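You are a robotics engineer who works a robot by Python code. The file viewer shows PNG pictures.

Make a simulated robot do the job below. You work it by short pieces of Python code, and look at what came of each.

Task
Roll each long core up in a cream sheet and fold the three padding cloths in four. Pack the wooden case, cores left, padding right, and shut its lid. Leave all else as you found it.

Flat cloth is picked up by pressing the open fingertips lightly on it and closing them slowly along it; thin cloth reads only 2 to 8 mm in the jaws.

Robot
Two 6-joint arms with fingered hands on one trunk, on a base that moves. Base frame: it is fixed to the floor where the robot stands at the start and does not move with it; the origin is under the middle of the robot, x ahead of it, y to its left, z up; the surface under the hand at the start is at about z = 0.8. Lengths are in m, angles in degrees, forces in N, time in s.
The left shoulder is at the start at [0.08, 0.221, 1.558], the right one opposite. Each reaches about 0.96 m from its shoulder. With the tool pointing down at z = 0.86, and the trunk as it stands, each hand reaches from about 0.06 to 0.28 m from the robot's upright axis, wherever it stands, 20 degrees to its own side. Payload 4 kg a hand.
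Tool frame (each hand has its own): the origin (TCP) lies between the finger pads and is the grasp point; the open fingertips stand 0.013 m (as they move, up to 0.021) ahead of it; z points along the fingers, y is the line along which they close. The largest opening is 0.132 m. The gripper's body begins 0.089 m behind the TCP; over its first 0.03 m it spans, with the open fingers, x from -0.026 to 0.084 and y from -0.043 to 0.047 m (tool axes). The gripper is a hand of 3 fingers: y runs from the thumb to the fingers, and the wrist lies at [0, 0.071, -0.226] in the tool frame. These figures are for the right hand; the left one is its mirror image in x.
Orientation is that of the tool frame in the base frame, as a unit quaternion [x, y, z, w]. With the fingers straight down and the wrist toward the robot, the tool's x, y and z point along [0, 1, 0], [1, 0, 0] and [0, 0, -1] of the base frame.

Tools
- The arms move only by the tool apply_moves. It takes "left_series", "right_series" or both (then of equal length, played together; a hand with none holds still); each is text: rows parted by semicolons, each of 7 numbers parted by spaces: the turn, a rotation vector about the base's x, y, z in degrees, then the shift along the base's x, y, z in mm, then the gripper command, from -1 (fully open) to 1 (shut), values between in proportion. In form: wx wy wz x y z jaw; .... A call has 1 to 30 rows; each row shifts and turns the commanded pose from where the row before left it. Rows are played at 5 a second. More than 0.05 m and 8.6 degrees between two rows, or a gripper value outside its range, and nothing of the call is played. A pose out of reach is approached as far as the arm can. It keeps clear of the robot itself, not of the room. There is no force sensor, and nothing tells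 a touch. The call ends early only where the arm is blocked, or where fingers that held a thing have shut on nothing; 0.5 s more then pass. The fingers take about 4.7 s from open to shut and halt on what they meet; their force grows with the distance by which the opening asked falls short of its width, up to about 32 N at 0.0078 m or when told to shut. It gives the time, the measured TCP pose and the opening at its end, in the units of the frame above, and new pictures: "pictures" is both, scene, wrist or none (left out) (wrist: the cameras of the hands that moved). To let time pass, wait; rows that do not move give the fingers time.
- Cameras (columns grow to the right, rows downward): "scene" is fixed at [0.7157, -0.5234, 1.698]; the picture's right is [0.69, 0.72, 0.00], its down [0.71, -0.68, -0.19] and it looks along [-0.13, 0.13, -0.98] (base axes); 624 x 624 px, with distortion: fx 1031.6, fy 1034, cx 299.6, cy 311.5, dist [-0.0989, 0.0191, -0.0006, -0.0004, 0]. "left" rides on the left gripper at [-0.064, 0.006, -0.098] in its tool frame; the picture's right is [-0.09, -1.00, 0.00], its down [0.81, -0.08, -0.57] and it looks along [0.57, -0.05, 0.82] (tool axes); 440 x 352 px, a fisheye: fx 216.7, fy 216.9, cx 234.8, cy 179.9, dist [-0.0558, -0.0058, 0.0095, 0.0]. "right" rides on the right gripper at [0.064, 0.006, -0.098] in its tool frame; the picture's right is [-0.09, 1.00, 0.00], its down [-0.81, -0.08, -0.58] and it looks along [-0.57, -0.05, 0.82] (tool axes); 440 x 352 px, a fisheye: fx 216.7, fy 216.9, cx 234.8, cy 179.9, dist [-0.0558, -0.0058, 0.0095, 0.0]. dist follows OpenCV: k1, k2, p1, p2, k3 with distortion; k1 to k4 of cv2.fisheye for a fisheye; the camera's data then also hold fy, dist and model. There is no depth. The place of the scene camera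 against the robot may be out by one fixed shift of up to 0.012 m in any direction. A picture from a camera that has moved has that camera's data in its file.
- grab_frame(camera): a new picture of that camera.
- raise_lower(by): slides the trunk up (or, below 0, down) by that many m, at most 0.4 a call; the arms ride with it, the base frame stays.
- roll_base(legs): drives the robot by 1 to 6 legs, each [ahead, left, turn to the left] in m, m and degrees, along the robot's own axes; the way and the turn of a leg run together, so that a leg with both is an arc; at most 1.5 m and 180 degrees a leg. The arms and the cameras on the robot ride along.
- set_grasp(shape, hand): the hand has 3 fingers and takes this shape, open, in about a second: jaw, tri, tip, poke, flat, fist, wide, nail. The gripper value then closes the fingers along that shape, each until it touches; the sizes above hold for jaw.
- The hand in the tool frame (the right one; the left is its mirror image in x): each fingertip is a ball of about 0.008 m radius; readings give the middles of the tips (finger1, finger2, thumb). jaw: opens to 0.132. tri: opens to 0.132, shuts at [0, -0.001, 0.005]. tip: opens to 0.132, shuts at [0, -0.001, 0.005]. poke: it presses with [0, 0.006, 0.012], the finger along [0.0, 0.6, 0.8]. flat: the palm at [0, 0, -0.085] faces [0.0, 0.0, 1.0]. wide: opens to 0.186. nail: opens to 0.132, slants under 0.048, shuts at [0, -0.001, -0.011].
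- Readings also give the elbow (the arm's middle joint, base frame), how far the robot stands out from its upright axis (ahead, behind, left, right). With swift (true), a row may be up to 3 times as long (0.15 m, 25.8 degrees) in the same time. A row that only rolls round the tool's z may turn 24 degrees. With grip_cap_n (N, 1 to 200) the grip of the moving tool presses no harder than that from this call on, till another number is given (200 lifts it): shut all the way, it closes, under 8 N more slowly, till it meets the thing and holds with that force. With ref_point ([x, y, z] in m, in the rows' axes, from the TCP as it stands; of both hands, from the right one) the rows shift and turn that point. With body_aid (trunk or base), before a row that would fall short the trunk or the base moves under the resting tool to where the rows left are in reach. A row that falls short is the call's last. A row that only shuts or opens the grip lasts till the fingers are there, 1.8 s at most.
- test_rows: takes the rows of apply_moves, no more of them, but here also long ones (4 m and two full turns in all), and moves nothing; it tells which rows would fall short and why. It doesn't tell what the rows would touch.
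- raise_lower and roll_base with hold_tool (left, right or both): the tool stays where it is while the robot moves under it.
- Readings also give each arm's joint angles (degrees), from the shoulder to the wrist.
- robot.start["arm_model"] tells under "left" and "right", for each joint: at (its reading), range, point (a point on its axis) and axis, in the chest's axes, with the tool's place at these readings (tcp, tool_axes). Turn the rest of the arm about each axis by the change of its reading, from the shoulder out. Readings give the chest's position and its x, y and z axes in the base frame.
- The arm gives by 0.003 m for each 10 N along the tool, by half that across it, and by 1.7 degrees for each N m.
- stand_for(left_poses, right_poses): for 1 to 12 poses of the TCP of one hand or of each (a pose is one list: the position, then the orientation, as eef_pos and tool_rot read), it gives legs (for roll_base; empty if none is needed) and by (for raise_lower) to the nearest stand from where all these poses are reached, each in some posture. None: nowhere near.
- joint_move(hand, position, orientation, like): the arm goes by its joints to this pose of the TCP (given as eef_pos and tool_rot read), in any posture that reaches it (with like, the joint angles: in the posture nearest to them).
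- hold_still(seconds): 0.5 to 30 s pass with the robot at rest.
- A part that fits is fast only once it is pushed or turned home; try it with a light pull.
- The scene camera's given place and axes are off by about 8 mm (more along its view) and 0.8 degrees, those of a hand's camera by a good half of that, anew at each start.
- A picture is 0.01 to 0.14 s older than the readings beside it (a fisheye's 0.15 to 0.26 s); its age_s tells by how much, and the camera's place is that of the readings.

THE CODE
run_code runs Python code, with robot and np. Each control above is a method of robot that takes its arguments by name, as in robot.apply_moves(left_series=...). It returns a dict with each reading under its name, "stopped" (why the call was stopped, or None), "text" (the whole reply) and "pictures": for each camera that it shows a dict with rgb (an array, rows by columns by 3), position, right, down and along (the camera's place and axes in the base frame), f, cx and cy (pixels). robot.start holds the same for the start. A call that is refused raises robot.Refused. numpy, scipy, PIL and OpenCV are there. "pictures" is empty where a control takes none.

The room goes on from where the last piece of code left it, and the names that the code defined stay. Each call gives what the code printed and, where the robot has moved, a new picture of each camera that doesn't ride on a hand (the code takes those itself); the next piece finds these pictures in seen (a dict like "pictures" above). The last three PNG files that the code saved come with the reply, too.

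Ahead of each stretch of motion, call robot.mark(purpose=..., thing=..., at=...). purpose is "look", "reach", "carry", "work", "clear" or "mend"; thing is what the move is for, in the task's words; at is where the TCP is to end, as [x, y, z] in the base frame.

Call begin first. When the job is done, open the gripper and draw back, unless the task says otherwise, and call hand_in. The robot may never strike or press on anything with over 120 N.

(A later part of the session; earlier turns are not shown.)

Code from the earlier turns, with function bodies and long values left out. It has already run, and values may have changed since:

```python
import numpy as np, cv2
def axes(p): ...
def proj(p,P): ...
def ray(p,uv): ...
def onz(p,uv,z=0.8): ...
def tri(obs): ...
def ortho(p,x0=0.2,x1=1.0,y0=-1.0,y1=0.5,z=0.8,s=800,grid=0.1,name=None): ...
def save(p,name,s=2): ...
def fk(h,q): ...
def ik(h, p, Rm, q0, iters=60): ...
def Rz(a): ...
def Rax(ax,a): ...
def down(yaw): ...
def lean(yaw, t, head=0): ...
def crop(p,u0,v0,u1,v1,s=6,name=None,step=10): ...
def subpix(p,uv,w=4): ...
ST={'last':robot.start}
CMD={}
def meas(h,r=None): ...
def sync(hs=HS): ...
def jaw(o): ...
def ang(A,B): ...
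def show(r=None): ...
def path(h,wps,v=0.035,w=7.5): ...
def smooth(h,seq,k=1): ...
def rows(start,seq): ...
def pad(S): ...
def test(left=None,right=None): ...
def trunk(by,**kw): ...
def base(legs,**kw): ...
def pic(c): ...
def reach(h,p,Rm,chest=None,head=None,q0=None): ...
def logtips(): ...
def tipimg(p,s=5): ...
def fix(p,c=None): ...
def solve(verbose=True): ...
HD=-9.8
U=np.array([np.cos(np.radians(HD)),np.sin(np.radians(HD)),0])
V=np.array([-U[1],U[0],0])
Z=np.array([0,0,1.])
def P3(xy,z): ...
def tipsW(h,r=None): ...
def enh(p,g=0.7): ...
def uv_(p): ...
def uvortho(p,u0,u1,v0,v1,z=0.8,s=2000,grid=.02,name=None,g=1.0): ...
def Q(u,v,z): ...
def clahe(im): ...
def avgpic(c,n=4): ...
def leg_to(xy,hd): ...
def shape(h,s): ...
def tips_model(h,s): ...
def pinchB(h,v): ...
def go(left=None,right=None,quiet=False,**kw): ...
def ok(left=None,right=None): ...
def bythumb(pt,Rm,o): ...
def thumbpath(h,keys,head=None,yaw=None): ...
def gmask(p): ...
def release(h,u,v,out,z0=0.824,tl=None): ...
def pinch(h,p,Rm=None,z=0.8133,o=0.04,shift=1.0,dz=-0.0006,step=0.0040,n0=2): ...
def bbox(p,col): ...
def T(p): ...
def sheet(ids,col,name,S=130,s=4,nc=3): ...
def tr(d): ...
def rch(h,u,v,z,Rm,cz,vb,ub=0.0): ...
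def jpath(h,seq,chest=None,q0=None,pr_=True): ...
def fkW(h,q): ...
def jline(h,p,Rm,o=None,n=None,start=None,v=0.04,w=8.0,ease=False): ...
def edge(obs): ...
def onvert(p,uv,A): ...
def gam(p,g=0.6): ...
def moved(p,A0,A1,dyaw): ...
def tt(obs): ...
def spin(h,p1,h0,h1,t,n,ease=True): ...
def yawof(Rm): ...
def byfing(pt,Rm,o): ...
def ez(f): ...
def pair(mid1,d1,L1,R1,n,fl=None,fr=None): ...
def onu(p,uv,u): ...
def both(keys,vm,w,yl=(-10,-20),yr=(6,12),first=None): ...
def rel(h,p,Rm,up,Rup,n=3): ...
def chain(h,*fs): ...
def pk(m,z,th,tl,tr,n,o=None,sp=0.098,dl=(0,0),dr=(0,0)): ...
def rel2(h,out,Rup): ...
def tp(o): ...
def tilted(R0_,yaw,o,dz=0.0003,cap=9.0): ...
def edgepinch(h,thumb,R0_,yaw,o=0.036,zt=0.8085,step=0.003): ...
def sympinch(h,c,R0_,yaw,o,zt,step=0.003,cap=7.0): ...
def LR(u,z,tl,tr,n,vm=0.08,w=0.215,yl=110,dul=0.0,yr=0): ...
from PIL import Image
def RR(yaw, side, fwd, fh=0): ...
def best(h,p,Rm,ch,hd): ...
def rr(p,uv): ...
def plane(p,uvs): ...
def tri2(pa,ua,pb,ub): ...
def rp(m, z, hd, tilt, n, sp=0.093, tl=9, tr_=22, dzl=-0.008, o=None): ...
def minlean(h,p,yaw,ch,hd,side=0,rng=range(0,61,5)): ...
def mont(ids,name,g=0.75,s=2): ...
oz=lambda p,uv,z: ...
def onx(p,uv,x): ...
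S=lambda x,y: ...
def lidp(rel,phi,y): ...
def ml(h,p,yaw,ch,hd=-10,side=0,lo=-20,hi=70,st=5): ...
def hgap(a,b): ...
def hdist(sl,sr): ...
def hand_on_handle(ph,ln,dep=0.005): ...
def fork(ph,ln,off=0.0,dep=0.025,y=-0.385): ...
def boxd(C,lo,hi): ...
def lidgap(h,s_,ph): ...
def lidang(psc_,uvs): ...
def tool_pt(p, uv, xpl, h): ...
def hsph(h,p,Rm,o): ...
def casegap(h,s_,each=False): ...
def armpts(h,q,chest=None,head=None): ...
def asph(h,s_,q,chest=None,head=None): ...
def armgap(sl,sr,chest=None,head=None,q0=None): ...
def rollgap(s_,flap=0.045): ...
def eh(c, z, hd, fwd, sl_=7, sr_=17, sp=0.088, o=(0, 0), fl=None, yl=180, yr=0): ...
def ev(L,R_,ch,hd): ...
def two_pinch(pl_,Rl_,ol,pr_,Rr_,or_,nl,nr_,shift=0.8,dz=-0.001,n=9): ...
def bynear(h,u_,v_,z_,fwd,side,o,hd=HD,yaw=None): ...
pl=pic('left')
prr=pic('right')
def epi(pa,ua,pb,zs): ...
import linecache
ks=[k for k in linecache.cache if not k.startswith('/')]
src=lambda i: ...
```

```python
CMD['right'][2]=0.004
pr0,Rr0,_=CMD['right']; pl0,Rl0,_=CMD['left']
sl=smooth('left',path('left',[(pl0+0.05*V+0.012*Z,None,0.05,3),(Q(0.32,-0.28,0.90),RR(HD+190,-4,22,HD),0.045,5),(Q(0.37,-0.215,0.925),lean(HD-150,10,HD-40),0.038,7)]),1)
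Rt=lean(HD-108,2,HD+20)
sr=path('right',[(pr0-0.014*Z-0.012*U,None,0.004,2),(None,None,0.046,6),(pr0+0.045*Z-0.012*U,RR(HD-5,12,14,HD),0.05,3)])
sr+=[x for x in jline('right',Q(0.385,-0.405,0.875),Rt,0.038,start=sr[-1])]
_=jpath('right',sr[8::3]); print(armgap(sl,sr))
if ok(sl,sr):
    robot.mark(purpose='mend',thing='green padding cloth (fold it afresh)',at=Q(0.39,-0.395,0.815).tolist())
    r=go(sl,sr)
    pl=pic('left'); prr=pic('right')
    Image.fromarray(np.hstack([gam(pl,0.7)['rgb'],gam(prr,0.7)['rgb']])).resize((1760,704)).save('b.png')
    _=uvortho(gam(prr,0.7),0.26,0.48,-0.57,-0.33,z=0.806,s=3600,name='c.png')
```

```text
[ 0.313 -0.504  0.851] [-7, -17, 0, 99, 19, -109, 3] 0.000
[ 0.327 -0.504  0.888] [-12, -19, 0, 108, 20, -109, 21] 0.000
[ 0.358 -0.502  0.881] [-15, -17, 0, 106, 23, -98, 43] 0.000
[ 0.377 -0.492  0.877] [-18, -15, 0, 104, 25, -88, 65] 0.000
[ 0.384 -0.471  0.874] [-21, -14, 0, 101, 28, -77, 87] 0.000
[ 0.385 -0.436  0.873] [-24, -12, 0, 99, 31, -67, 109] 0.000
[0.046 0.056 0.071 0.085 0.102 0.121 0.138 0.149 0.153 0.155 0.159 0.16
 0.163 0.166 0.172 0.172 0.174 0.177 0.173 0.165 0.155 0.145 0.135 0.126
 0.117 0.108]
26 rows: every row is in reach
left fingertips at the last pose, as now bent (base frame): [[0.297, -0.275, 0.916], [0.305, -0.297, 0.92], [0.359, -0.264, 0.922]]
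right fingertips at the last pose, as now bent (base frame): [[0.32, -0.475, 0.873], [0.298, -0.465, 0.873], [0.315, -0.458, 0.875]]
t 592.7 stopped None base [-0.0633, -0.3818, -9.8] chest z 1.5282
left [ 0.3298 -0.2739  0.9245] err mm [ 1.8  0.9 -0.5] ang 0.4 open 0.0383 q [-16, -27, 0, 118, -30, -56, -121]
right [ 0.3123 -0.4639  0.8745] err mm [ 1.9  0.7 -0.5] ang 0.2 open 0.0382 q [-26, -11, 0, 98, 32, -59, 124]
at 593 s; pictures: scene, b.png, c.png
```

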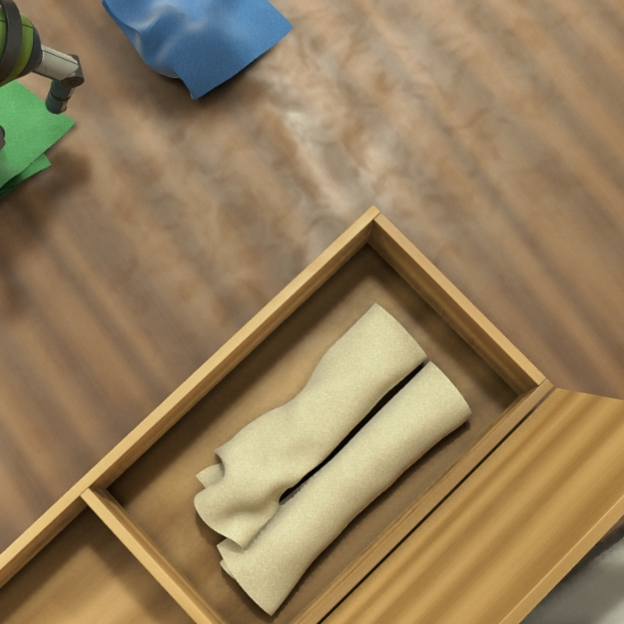

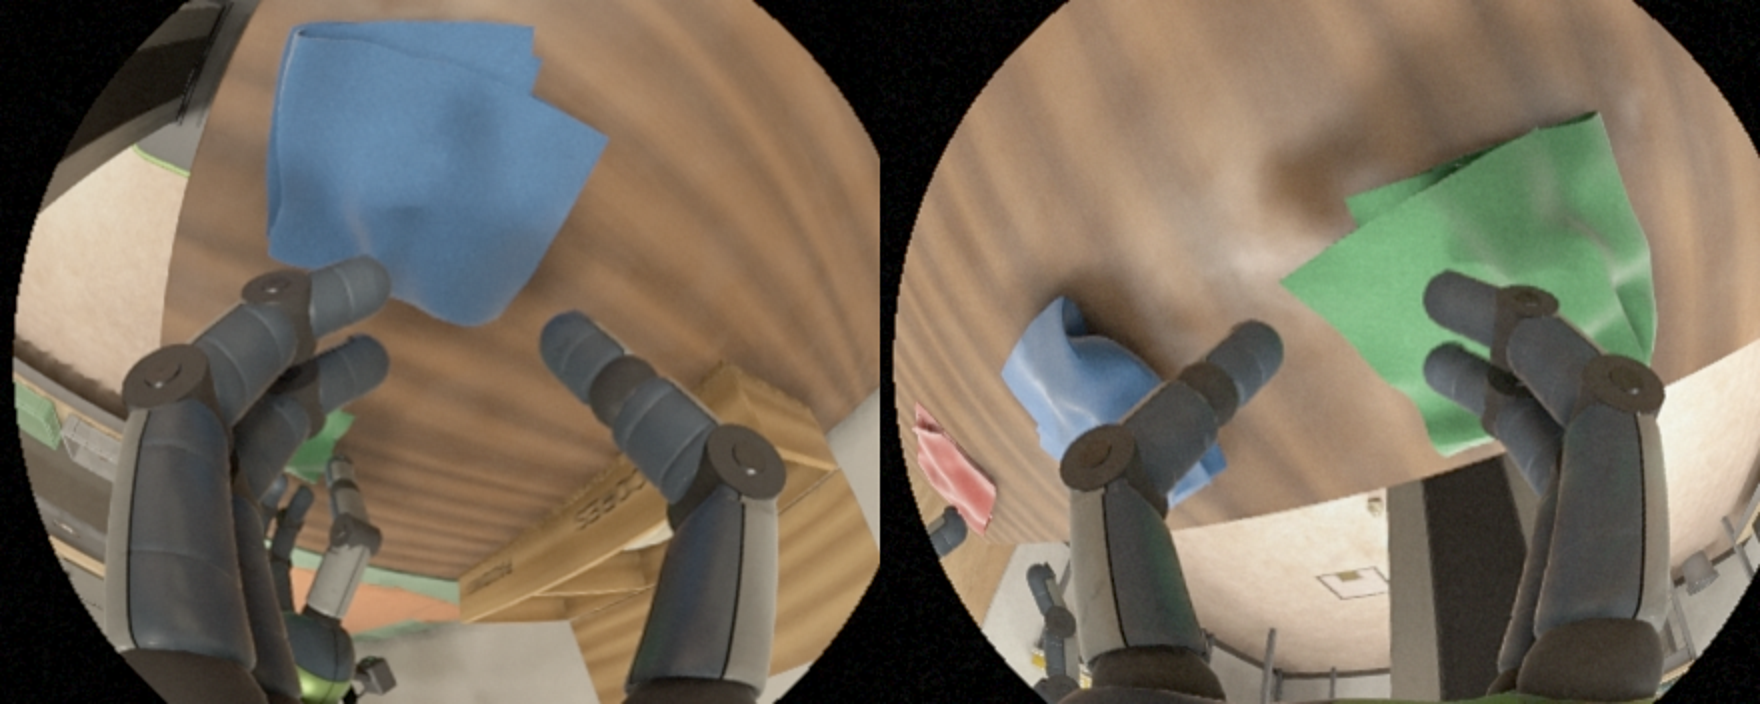

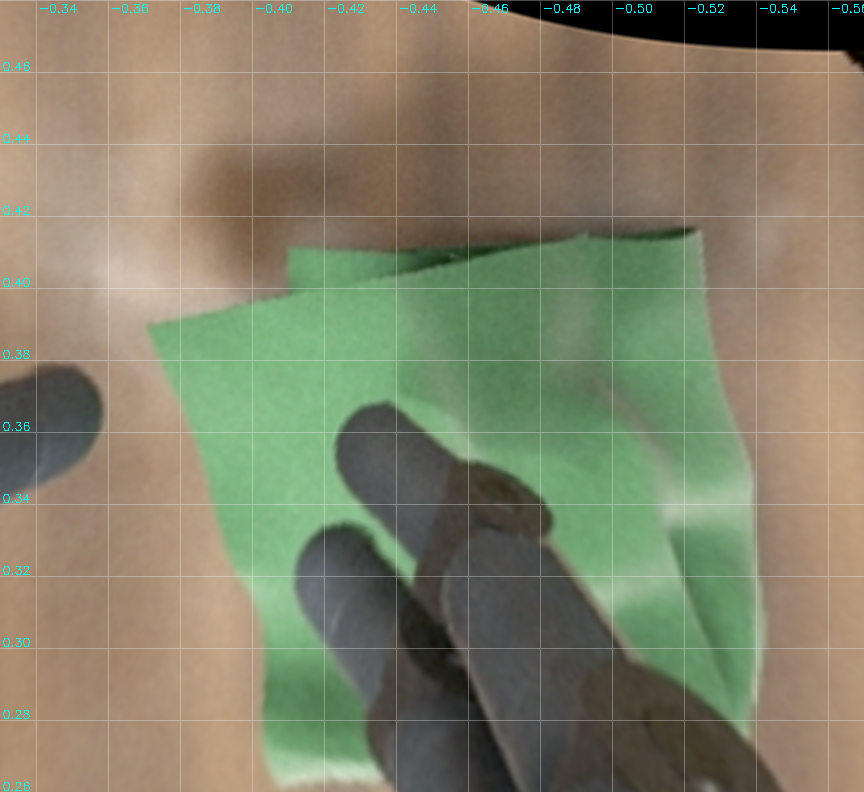

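```python
PBLUE=avgpic('left',4)
_=uvortho(gam(PBLUE,0.9),0.24,0.47,-0.33,-0.10,z=0.807,s=4000,name='a.png')
im=np.array(crop(PBLUE,120,0,320,110,s=6)).astype(float); g_=im[...,2]; g_=np.clip((g_-100)/(180-100),0,1)*255; Image.fromarray(g_.astype(np.uint8)).save('b.png')
prr=avgpic('right',4)
im=np.array(crop(prr,180,40,400,240,s=5)).astype(float); g_=im[...,1]; g_=np.clip((g_-70)/(170-70),0,1)*255; Image.fromarray(g_.astype(np.uint8)).save('c.png')
```

```text
at 593 s; pictures: a.png, b.png, c.png
```

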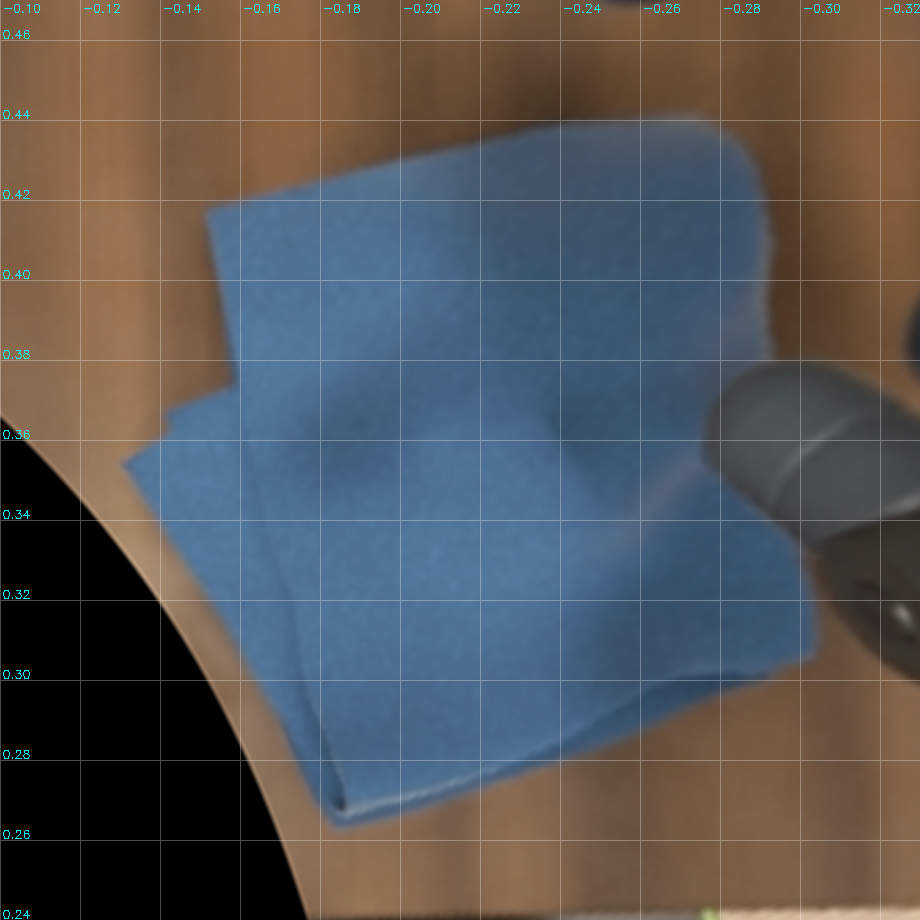

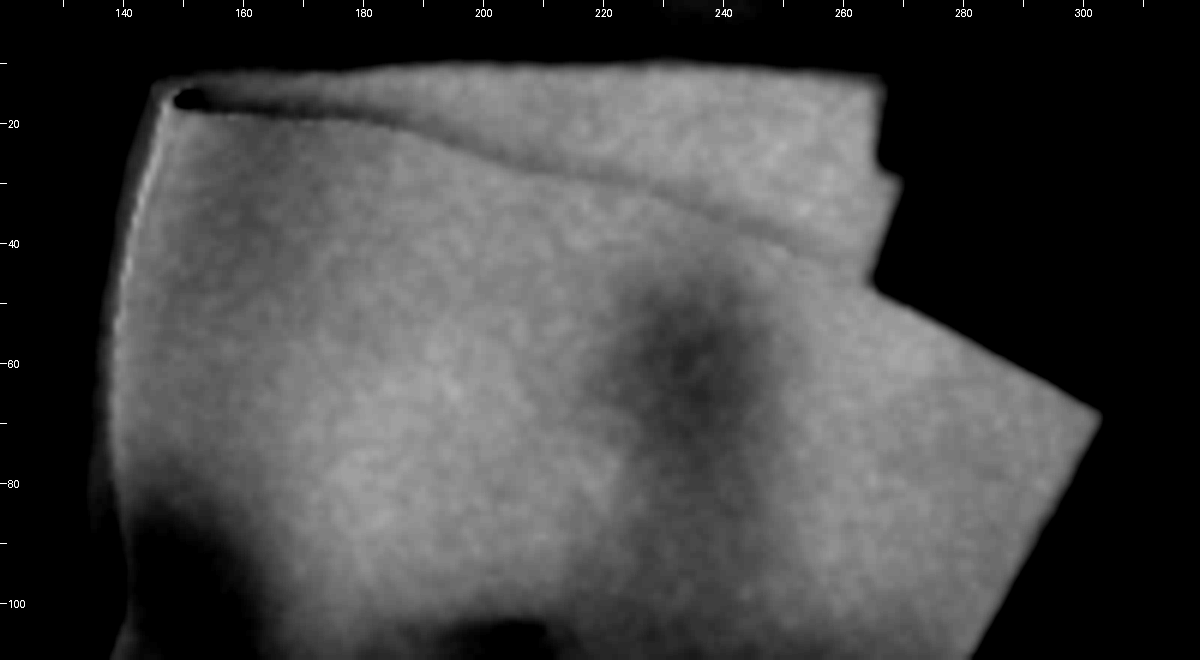

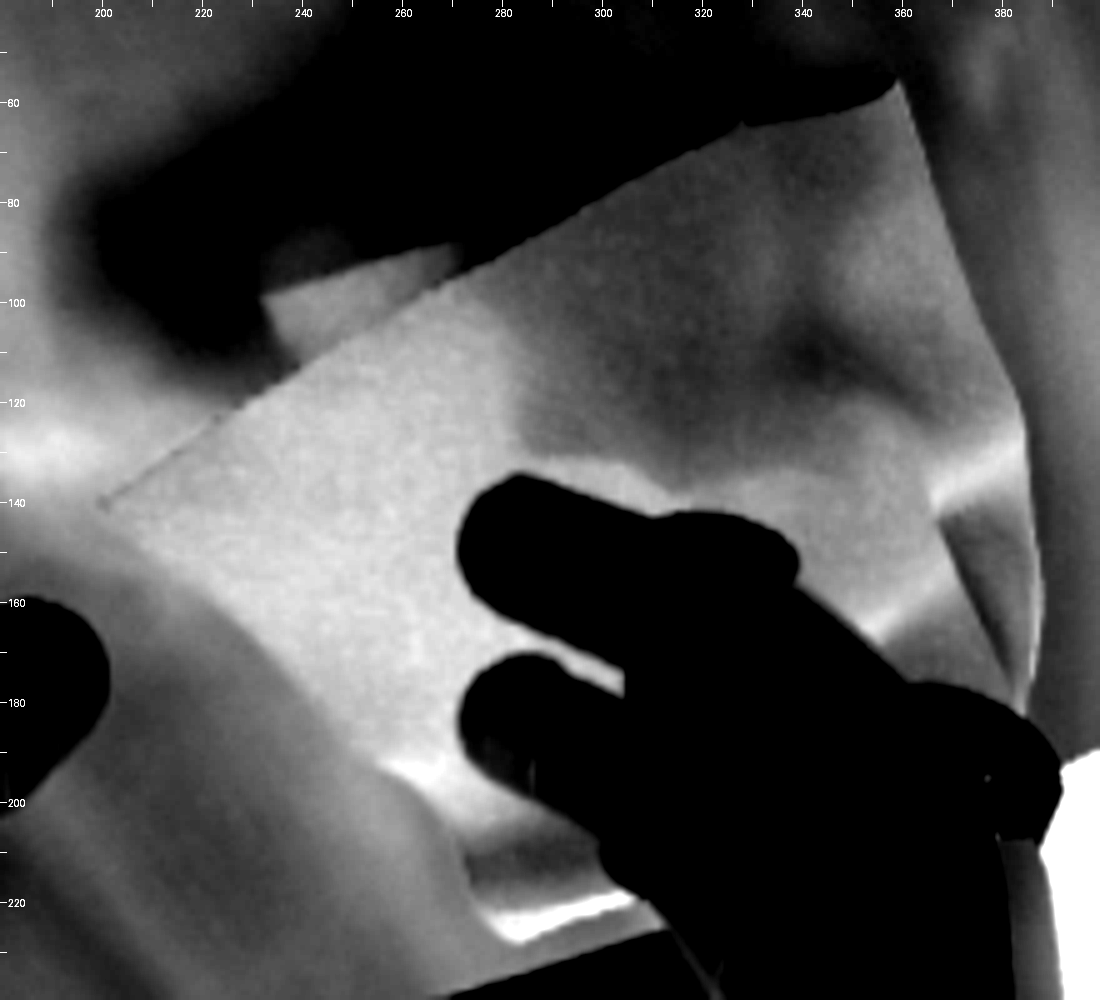

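```python
def cpinch(h,thumb,yaw,o=0.028,zt=0.807,ln=4.0,side=0.0,step=0.003,keep=1.0,pre=(0.03,3)):
    # thumb starts on the corner (u,v) and sweeps to the fingers; yaw rel. table
    Rm=RR(HD+yaw,side,ln,HD+yaw); y=Rz(HD+yaw)@np.array([1,0,0.]); t0=Q(thumb[0],thumb[1],zt); p=bythumb(t0,Rm,o)
    s=path(h,[(p+pre[0]*Z,Rm,o,pre[1]),(p+0.008*Z,None,None,2),(p,None,None,2),(None,None,None,1)])
    for oo in list(np.arange(o-step,0,-step))+[0,0,0]:
        s.append((bythumb(t0+y*(o-oo)*(0.5+0.5*keep),Rm,oo),Rm,oo))
    return s
sr=cpinch('right',(0.3865,-0.3775),-112,o=0.028,zt=0.807)
for s_ in (sr[7],sr[-1]):
    C,r_=hsph('right',*s_); print([T(C[i]).round(4).tolist() for i in (0,9,18)])
e=jpath('right',sr[::5]); print(armgap(None,sr).min())
if ok(None,sr):
    r=go(None,sr,grip_cap_n=18); print(ST['last']['right_fingertips'])
    p0=CMD['right'][0]; y=Rz(HD-100)@np.array([1,0,0.])
    r=go(None,path('right',[(p0+0.012*Z,None,None,2),(p0+0.045*Z+0.012*y,None,None,3)]))
    pl=pic('left'); prr=pic('right')
    Image.fromarray(np.hstack([gam(pl,0.7)['rgb'],gam(prr,0.7)['rgb']])).resize((1760,704)).save('b.png')
```

```text
[[0.381, -0.4232, 0.8091], [0.3587, -0.4142, 0.8091], [0.3866, -0.3773, 0.806]]
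[[0.3809, -0.4233, 0.8072], [0.3587, -0.4143, 0.8072], [0.3761, -0.4033, 0.806]]
[ 0.383 -0.403  0.864] [-27, -10, 0, 96, 31, -58, 126] 0.000
[ 0.378 -0.398  0.817] [-30, -7, 0, 85, 28, -52, 130] 0.000
[ 0.377 -0.402  0.812] [-29, -7, 0, 85, 28, -52, 129] 0.000
[ 0.374 -0.409  0.812] [-28, -8, 0, 86, 29, -52, 128] 0.000
0.101
20 rows: every row is in reach
right fingertips at the last pose, as now bent (base frame): [[0.295, -0.498, 0.808], [0.274, -0.486, 0.807], [0.314, -0.445, 0.805]]
t 597.9 stopped None base [-0.0633, -0.3818, -9.8] chest z 1.5282
left [ 0.3291 -0.2739  0.9248] err mm [ 1.1  0.9 -0.2] ang 0.3 open 0.0383 q [-16, -27, 0, 118, -30, -56, -121]
right [ 0.2993 -0.4676  0.8162] err mm [1.8 0.9 4.6] ang 0.4 open 0.0 q [-29, -9, 0, 87, 28, -52, 128]
[[0.0117, -0.0004, 0.0035], [-0.0116, -0.0003, 0.0042], [0.0, -0.0033, 0.0022]]
t 600.0 stopped None base [-0.0633, -0.3818, -9.8] chest z 1.5282
left [ 0.3298 -0.2739  0.9246] err mm [ 1.8  0.9 -0.4] ang 0.4 open 0.0383 q [-16, -27, 0, 118, -30, -56, -121]
right [ 0.2944 -0.4795  0.8565] err mm [ 0.9  0.3 -0.1] ang 0.3 open 0.0 q [-27, -12, 0, 97, 27, -59, 130]
at 600 s; pictures: scene, b.png
```

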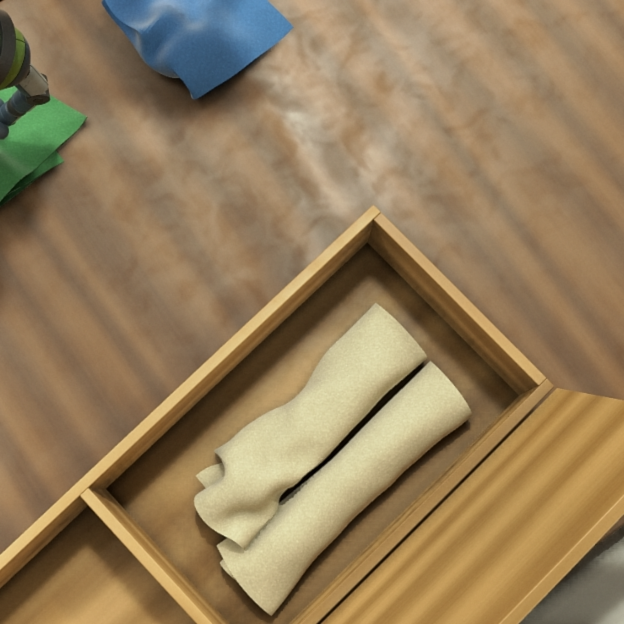

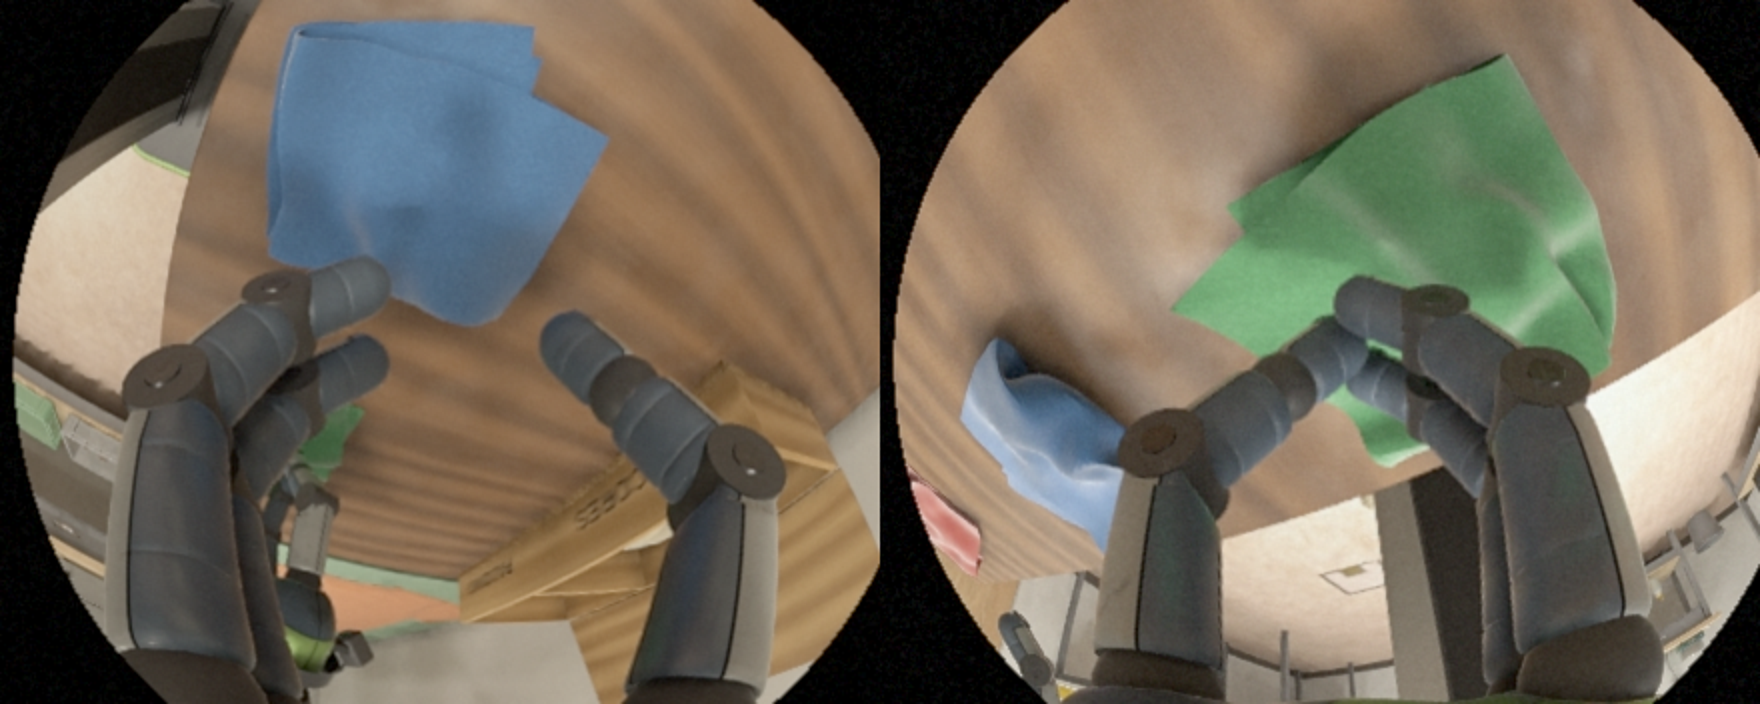

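```python
prr=avgpic('right',4); psc2=avgpic('scene',2)
_=uvortho(gam(prr,0.7),0.30,0.45,-0.50,-0.33,z=0.804,s=5200,grid=0.01,name='c.png')
_=uvortho(gam(psc2,0.9),0.30,0.45,-0.50,-0.33,z=0.804,s=5200,grid=0.01,name='d.png')
P_,e=tri2(prr,(146,154.5),psc2,(86.5,119)); print(T(P_).round(4),e)
```

```text
[ 0.3947 -0.3613  0.8095] 0.0029632303105214084
at 600 s; pictures: c.png, d.png
```

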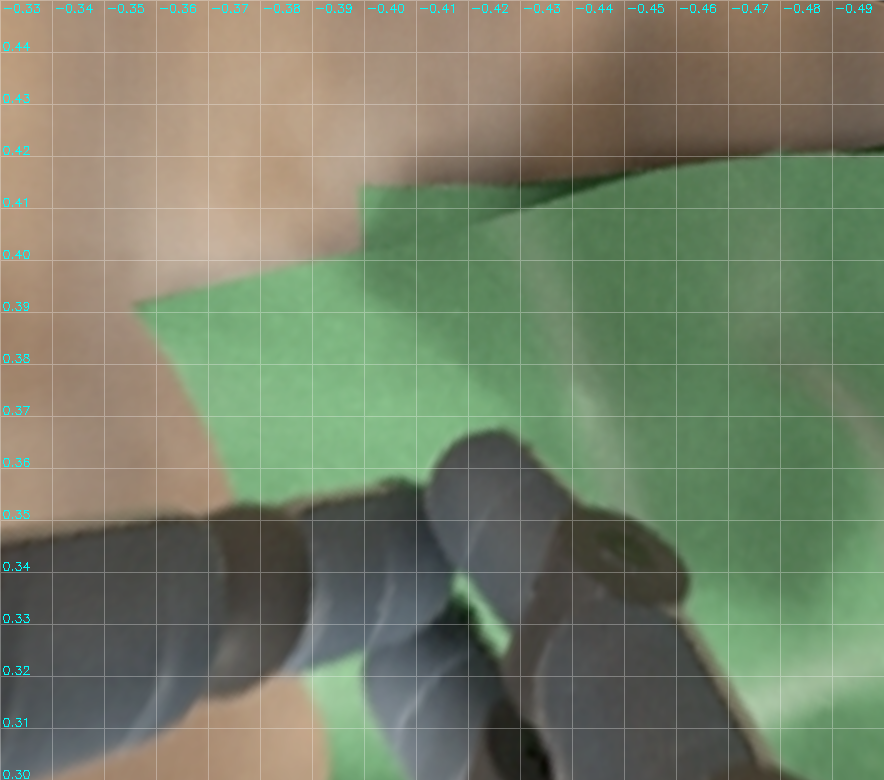

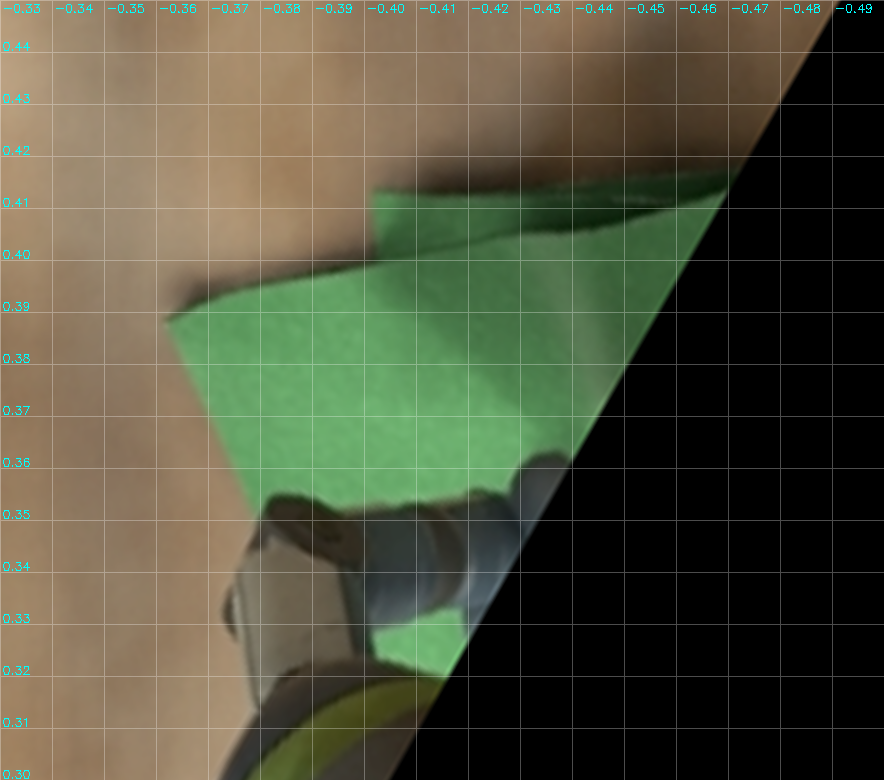

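```python
def cpinch(h,thumb,yaw,o=0.032,zt=0.808,zf=0.8145,zend=0.8115,side=0.0,step=0.003,back=0.0):
    # thumb starts on the corner (u,v) at height zt, fingers stay at height zf; the thumb ends at zend
    y=Rz(HD+yaw)@np.array([1,0,0.]); t0=Q(thumb[0],thumb[1],zt); F=P3(t0+y*(o+0.016),zf)
    def pose(oo,f):
        zth=zt+(zend-zt)*f; ln=np.degrees(np.arcsin(np.clip((zf-zth+0.001)/(oo+0.0165),-0.3,0.22)))
        Rm=RR(HD+yaw,side,ln,HD+yaw); return byfing(F-y*back*f,Rm,oo),Rm,oo
    p,Rm,_=pose(o,0)
    s=path(h,[(p+0.022*Z,Rm,o,max(3,int(np.ceil(abs(o-CMD[h][2])/0.0055)))),(p+0.007*Z,None,None,2),(p,None,None,2),(None,None,None,1)])
    oos=list(np.arange(o-step,0,-step))+[0]
    s+=[pose(oo,(i+1)/len(oos)) for i,oo in enumerate(oos)]
    return s+[s[-1]]*2
sr=cpinch('right',(0.3875,-0.366),-112)
for s_ in (sr[10],sr[15],sr[-1]):
    C,r_=hsph('right',*s_); print([T(C[i]).round(4).tolist() for i in (0,9,18)])
if ok(None,sr):
    r=go(None,sr); print(ST['last']['right_fingertips'])
    prr=pic('right'); im0=gam(prr,0.7)['rgb']
    Image.fromarray(im0).resize((1100,880)).save('b.png')
```

```text
[[0.3808, -0.4145, 0.8144], [0.3586, -0.4056, 0.8144], [0.3877, -0.3654, 0.8069]]
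[[0.3808, -0.4145, 0.8144], [0.3586, -0.4056, 0.8144], [0.3821, -0.3792, 0.8085]]
[[0.3808, -0.4145, 0.8144], [0.3586, -0.4056, 0.8144], [0.3758, -0.3949, 0.8107]]
24 rows: every row is in reach
right fingertips at the last pose, as now bent (base frame): [[0.309, -0.469, 0.812], [0.288, -0.457, 0.813], [0.302, -0.456, 0.813]]
t 606.0 stopped None base [-0.0633, -0.3818, -9.8] chest z 1.5282
left [ 0.3293 -0.2737  0.9249] err mm [ 1.3  1.1 -0.1] ang 0.4 open 0.0383 q [-16, -28, 0, 118, -30, -56, -121]
right [ 0.2995 -0.459   0.8175] err mm [ 0.3  0.4 -0. ] ang 0.3 open 0.0 q [-34, -4, 0, 84, 18, -58, 139]
[[0.012, 0.003, 0.0046], [-0.0128, 0.002, 0.0055], [0.0004, -0.0006, 0.0027]]
at 606 s; pictures: scene, b.png
```

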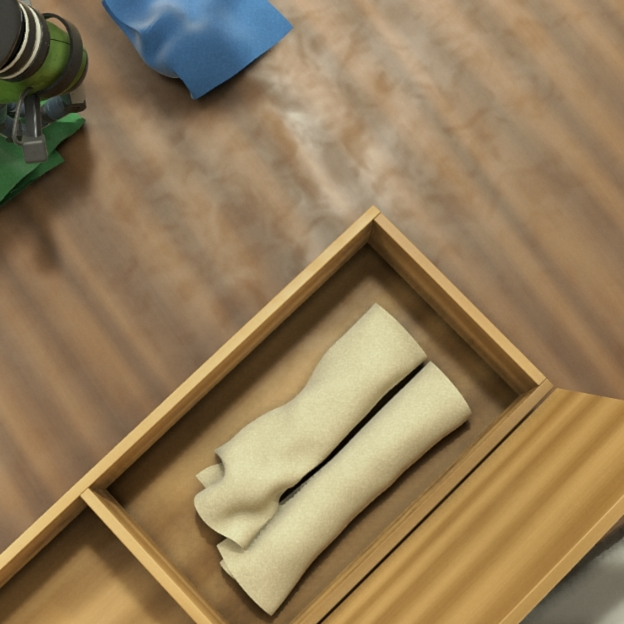

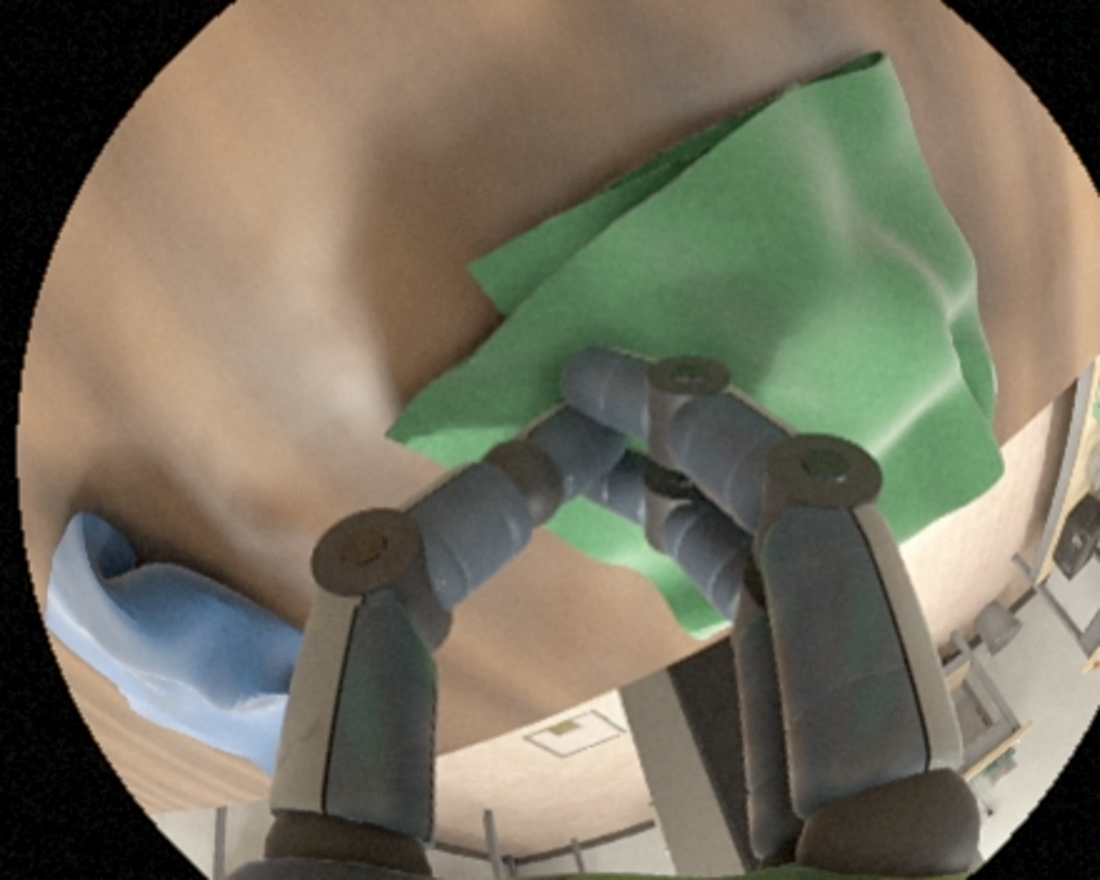

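```python
print(T(oz(prr,(154.5,174),0.806)).round(4))
def fpinch(h,thumb,yaw,o=0.038,zt=0.8052,d0=0.0048,d1=0.0008,side=0.0,step=0.003,tmove=0.15,up=0.02):
    # thumb presses at (u,v); fingers start d0 higher and sweep to it, ending d1 higher
    y=Rz(HD+yaw)@np.array([1,0,0.]); t0=Q(thumb[0],thumb[1],zt)
    def pose(oo):
        f=1-oo/o; ln=np.degrees(np.arcsin((d0+(d1-d0)*f+0.001)/(oo+0.0165))); Rm=RR(HD+yaw,side,ln,HD+yaw)
        return bythumb(t0+y*tmove*(o-oo)+0.001*Z,Rm,oo),Rm,oo
    p,Rm,_=pose(o); p0,_,o0=CMD[h]; n=max(3,int(np.ceil(abs(o-o0)/0.0055)))
    pre=[(p0+up*Z,None,None,2)] if p0[2]<0.83 else []
    s=path(h,pre+[(p+0.02*Z,Rm,o,n),(p+0.007*Z,None,None,2),(p,None,None,2),(None,None,None,1)])
    s+=[pose(oo) for oo in list(np.arange(o-step,0,-step))+[0]]
    return s+[s[-1]]*2
sr=fpinch('right',(0.3845,-0.3715),-112)
for s_ in (sr[13],sr[20],sr[-1]):
    C,r_=hsph('right',*s_); print([T(C[i]).round(4).tolist() for i in (0,9,18)])
if ok(None,sr):
    r=go(None,sr); print(ST['last']['right_fingertips'])
    prr=pic('right'); im0=gam(prr,0.7)['rgb']
    Image.fromarray(im0).resize((1100,880)).save('b.png')
```

```text
[ 0.3925 -0.3606  0.806 ]
[[0.3753, -0.4263, 0.811], [0.353, -0.4173, 0.811], [0.3846, -0.3714, 0.8052]]
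[[0.3819, -0.4099, 0.8088], [0.3597, -0.4009, 0.8088], [0.3834, -0.3743, 0.8052]]
[[0.3873, -0.3966, 0.807], [0.3651, -0.3876, 0.807], [0.3824, -0.3767, 0.8052]]
29 rows: every row is in reach
right fingertips at the last pose, as now bent (base frame): [[0.319, -0.452, 0.805], [0.299, -0.439, 0.804], [0.31, -0.442, 0.807]]
t 611.9 stopped None base [-0.0633, -0.3818, -9.8] chest z 1.5282
left [ 0.3288 -0.2738  0.9251] err mm [0.8 1.  0.1] ang 0.3 open 0.0383 q [-16, -28, 0, 118, -30, -56, -121]
right [ 0.3097 -0.4426  0.8131] err mm [1.3 0.6 2. ] ang 0.5 open 0.0109 q [-34, -5, 0, 83, 24, -52, 135]
[[0.0119, 0.009, 0.0024], [-0.0119, 0.0054, 0.0023], [-0.0001, -0.0035, -0.0011]]
at 612 s; pictures: scene, b.png
```

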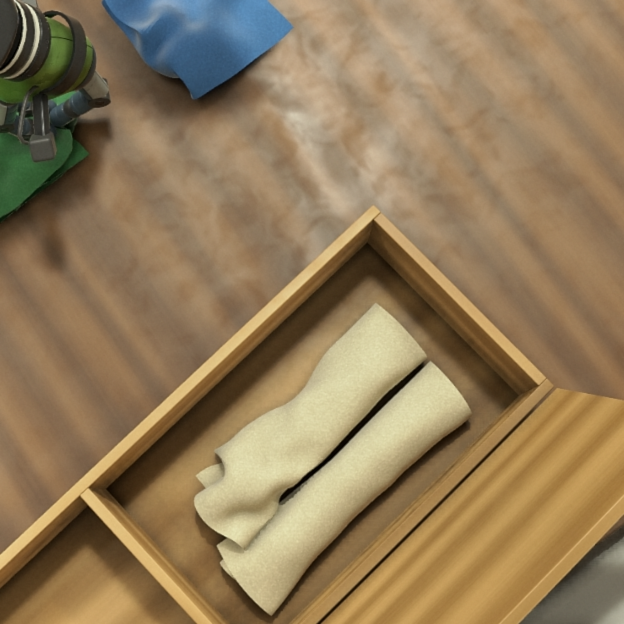

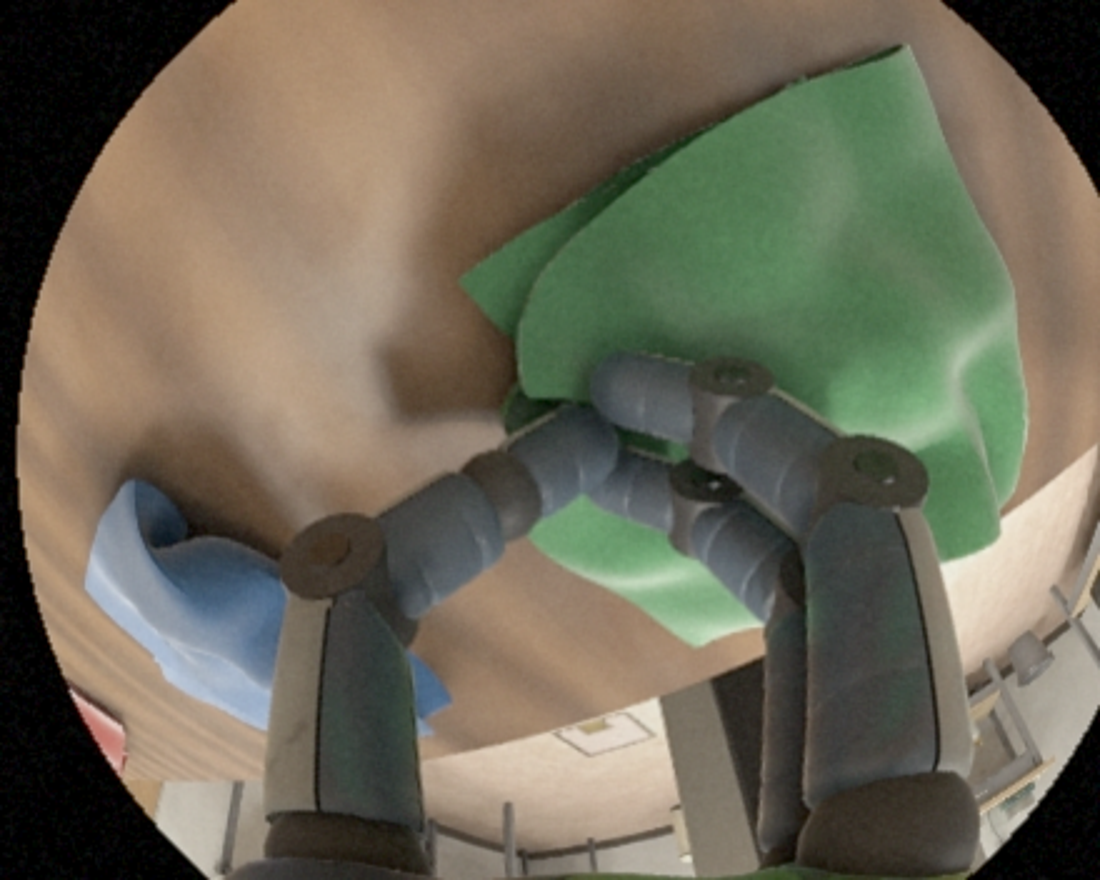

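```python
_=crop(gam(prr,0.6),170,100,320,240,s=7,name='c.png')
p0=CMD['right'][0]; y=Rz(HD-100)@np.array([1,0,0.])
r=go(None,path('right',[(p0+0.014*Z,None,None,2),(p0+0.045*Z+0.012*y,None,None,3)]))
print(ST['last']['right_fingertips'])
pl=pic('left'); prr=pic('right')
Image.fromarray(gam(prr,0.7)['rgb']).resize((1100,880)).save('b.png')
```

```text
!!!! STOPPED/SHORT stopped in row 5 (right hand): the held thing left the tool; the commanded pose is now the measured one []
t 613.8 stopped stopped in row 5 (right hand): the held thing left the tool; the commanded pose is now the measured one base [-0.0633, -0.3818, -9.8] chest z 1.5282
left [ 0.3294 -0.2736  0.9249] err mm [ 1.4  1.2 -0.1] ang 0.4 open 0.0383 q [-16, -28, 0, 118, -30, -56, -121]
right [ 0.3051 -0.4542  0.8548] err mm [ 0.7  0.3 -1.3] ang 0.4 open 0.0 q [-32, -8, 0, 94, 23, -59, 136]
[[0.0121, 0.0051, 0.0037], [-0.0114, 0.0037, 0.0048], [0.0003, -0.0046, 0.003]]
at 614 s; pictures: scene, c.png, b.png
```

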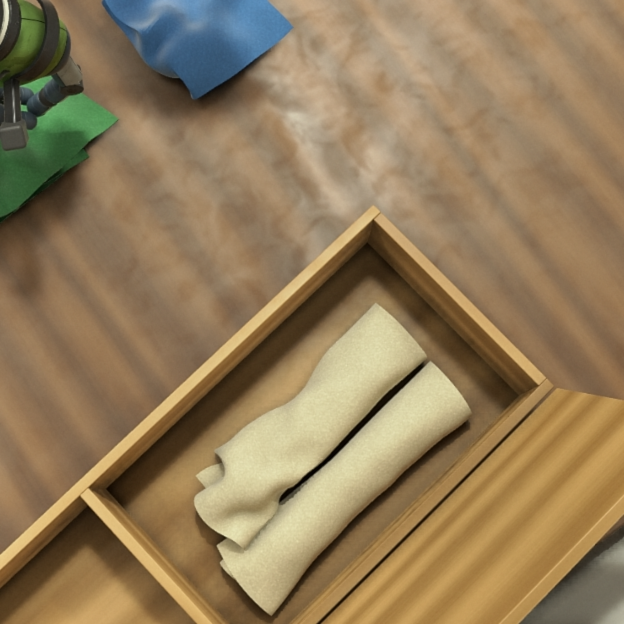

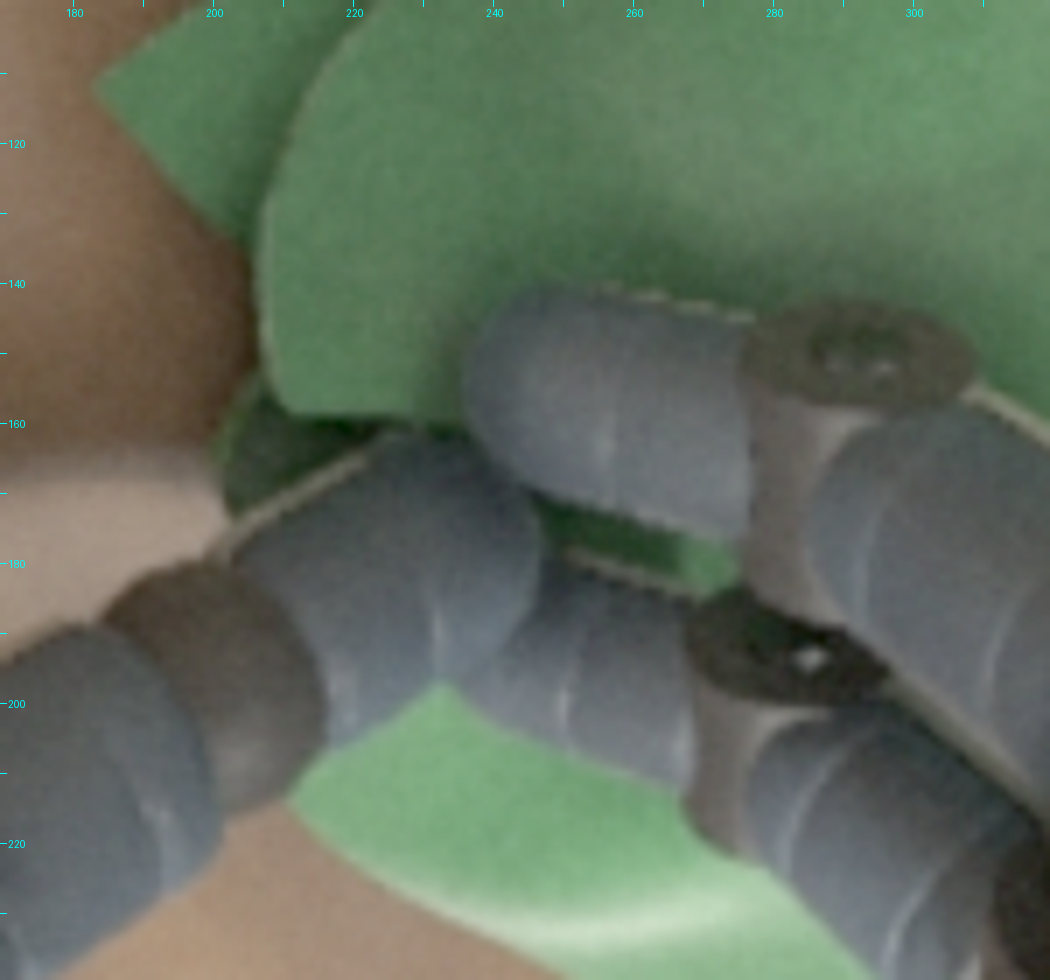

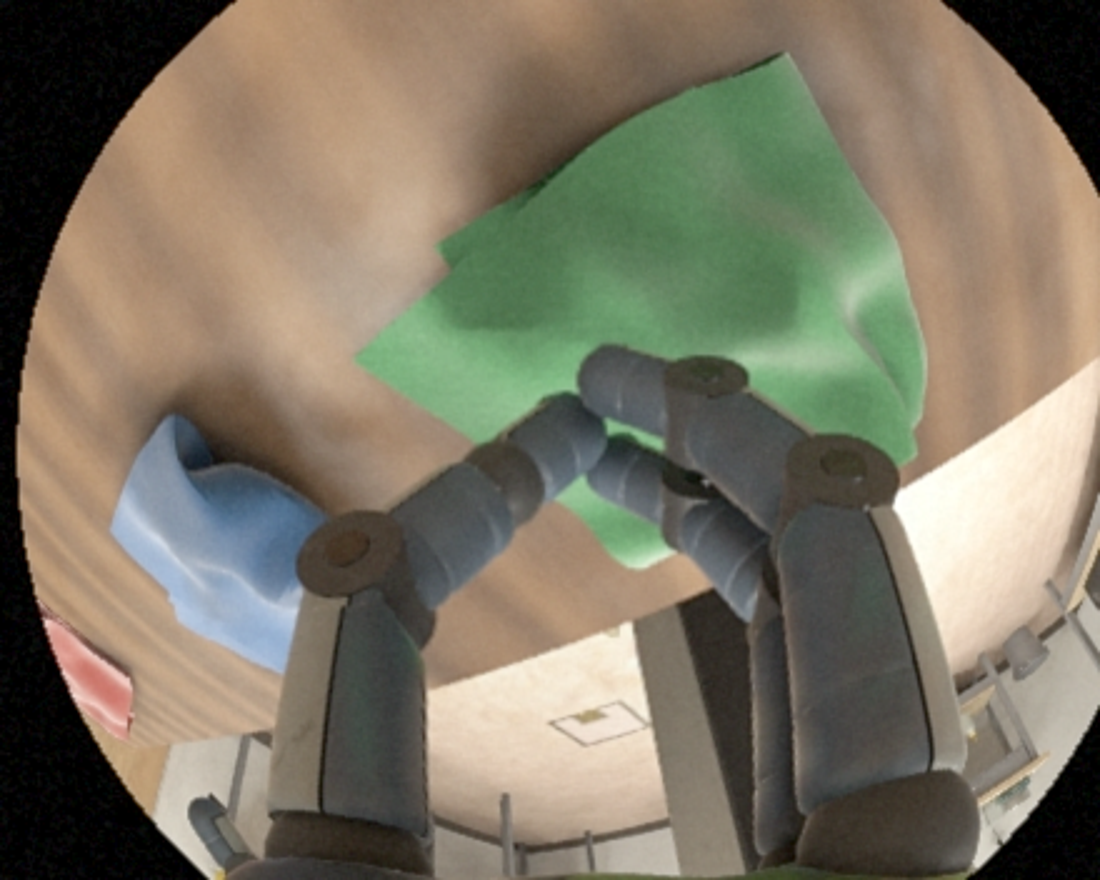

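```python
import inspect
r=robot.grab_frame(camera='scene')
print(r['text'][:1500])
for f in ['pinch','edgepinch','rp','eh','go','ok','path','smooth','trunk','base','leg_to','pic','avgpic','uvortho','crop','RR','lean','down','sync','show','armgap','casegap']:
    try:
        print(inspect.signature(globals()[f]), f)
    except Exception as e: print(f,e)
```

```text
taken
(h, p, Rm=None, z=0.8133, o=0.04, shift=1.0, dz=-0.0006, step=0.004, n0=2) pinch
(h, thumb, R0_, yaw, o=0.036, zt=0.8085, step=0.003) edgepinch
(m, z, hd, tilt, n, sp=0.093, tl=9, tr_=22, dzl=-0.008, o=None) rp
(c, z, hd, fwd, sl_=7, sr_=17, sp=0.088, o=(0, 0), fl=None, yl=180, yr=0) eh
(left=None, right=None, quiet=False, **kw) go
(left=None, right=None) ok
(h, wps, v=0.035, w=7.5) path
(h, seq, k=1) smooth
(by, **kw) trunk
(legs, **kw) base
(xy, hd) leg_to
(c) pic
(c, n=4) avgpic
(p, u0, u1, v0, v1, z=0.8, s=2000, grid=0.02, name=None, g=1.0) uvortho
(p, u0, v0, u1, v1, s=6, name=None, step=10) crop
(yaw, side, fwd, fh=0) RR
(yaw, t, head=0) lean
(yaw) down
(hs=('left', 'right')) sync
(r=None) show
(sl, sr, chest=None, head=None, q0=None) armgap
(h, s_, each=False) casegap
at 614 s; pictures: none, as the robot has not moved
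```

```python
from PIL import Image
ps=avgpic('scene',5); pl=avgpic('left',3); pr=avgpic('right',3)
Image.fromarray(ps['rgb']).resize((1248,1248),Image.LANCZOS).save('s.png')
Image.fromarray(np.hstack([pl['rgb'],pr['rgb']])).resize((1760,704),Image.LANCZOS).save('h.png')
uvortho(ps,0.22,0.56,-0.56,0.24,z=0.806,s=1800,name='o.png')
show()
```

```text
t 613.8 stopped stopped in row 5 (right hand): the held thing left the tool; the commanded pose is now the measured one base [-0.0633, -0.3818, -9.8] chest z 1.5282
left [ 0.3294 -0.2736  0.9249] err mm [0. 0. 0.] ang 0.0 open 0.0383 q [-16, -28, 0, 118, -30, -56, -121]
right [ 0.3051 -0.4542  0.8548] err mm [0. 0. 0.] ang 0.0 open 0.0 q [-32, -8, 0, 94, 23, -59, 136]
at 614 s; pictures: s.png, h.png, o.png
```

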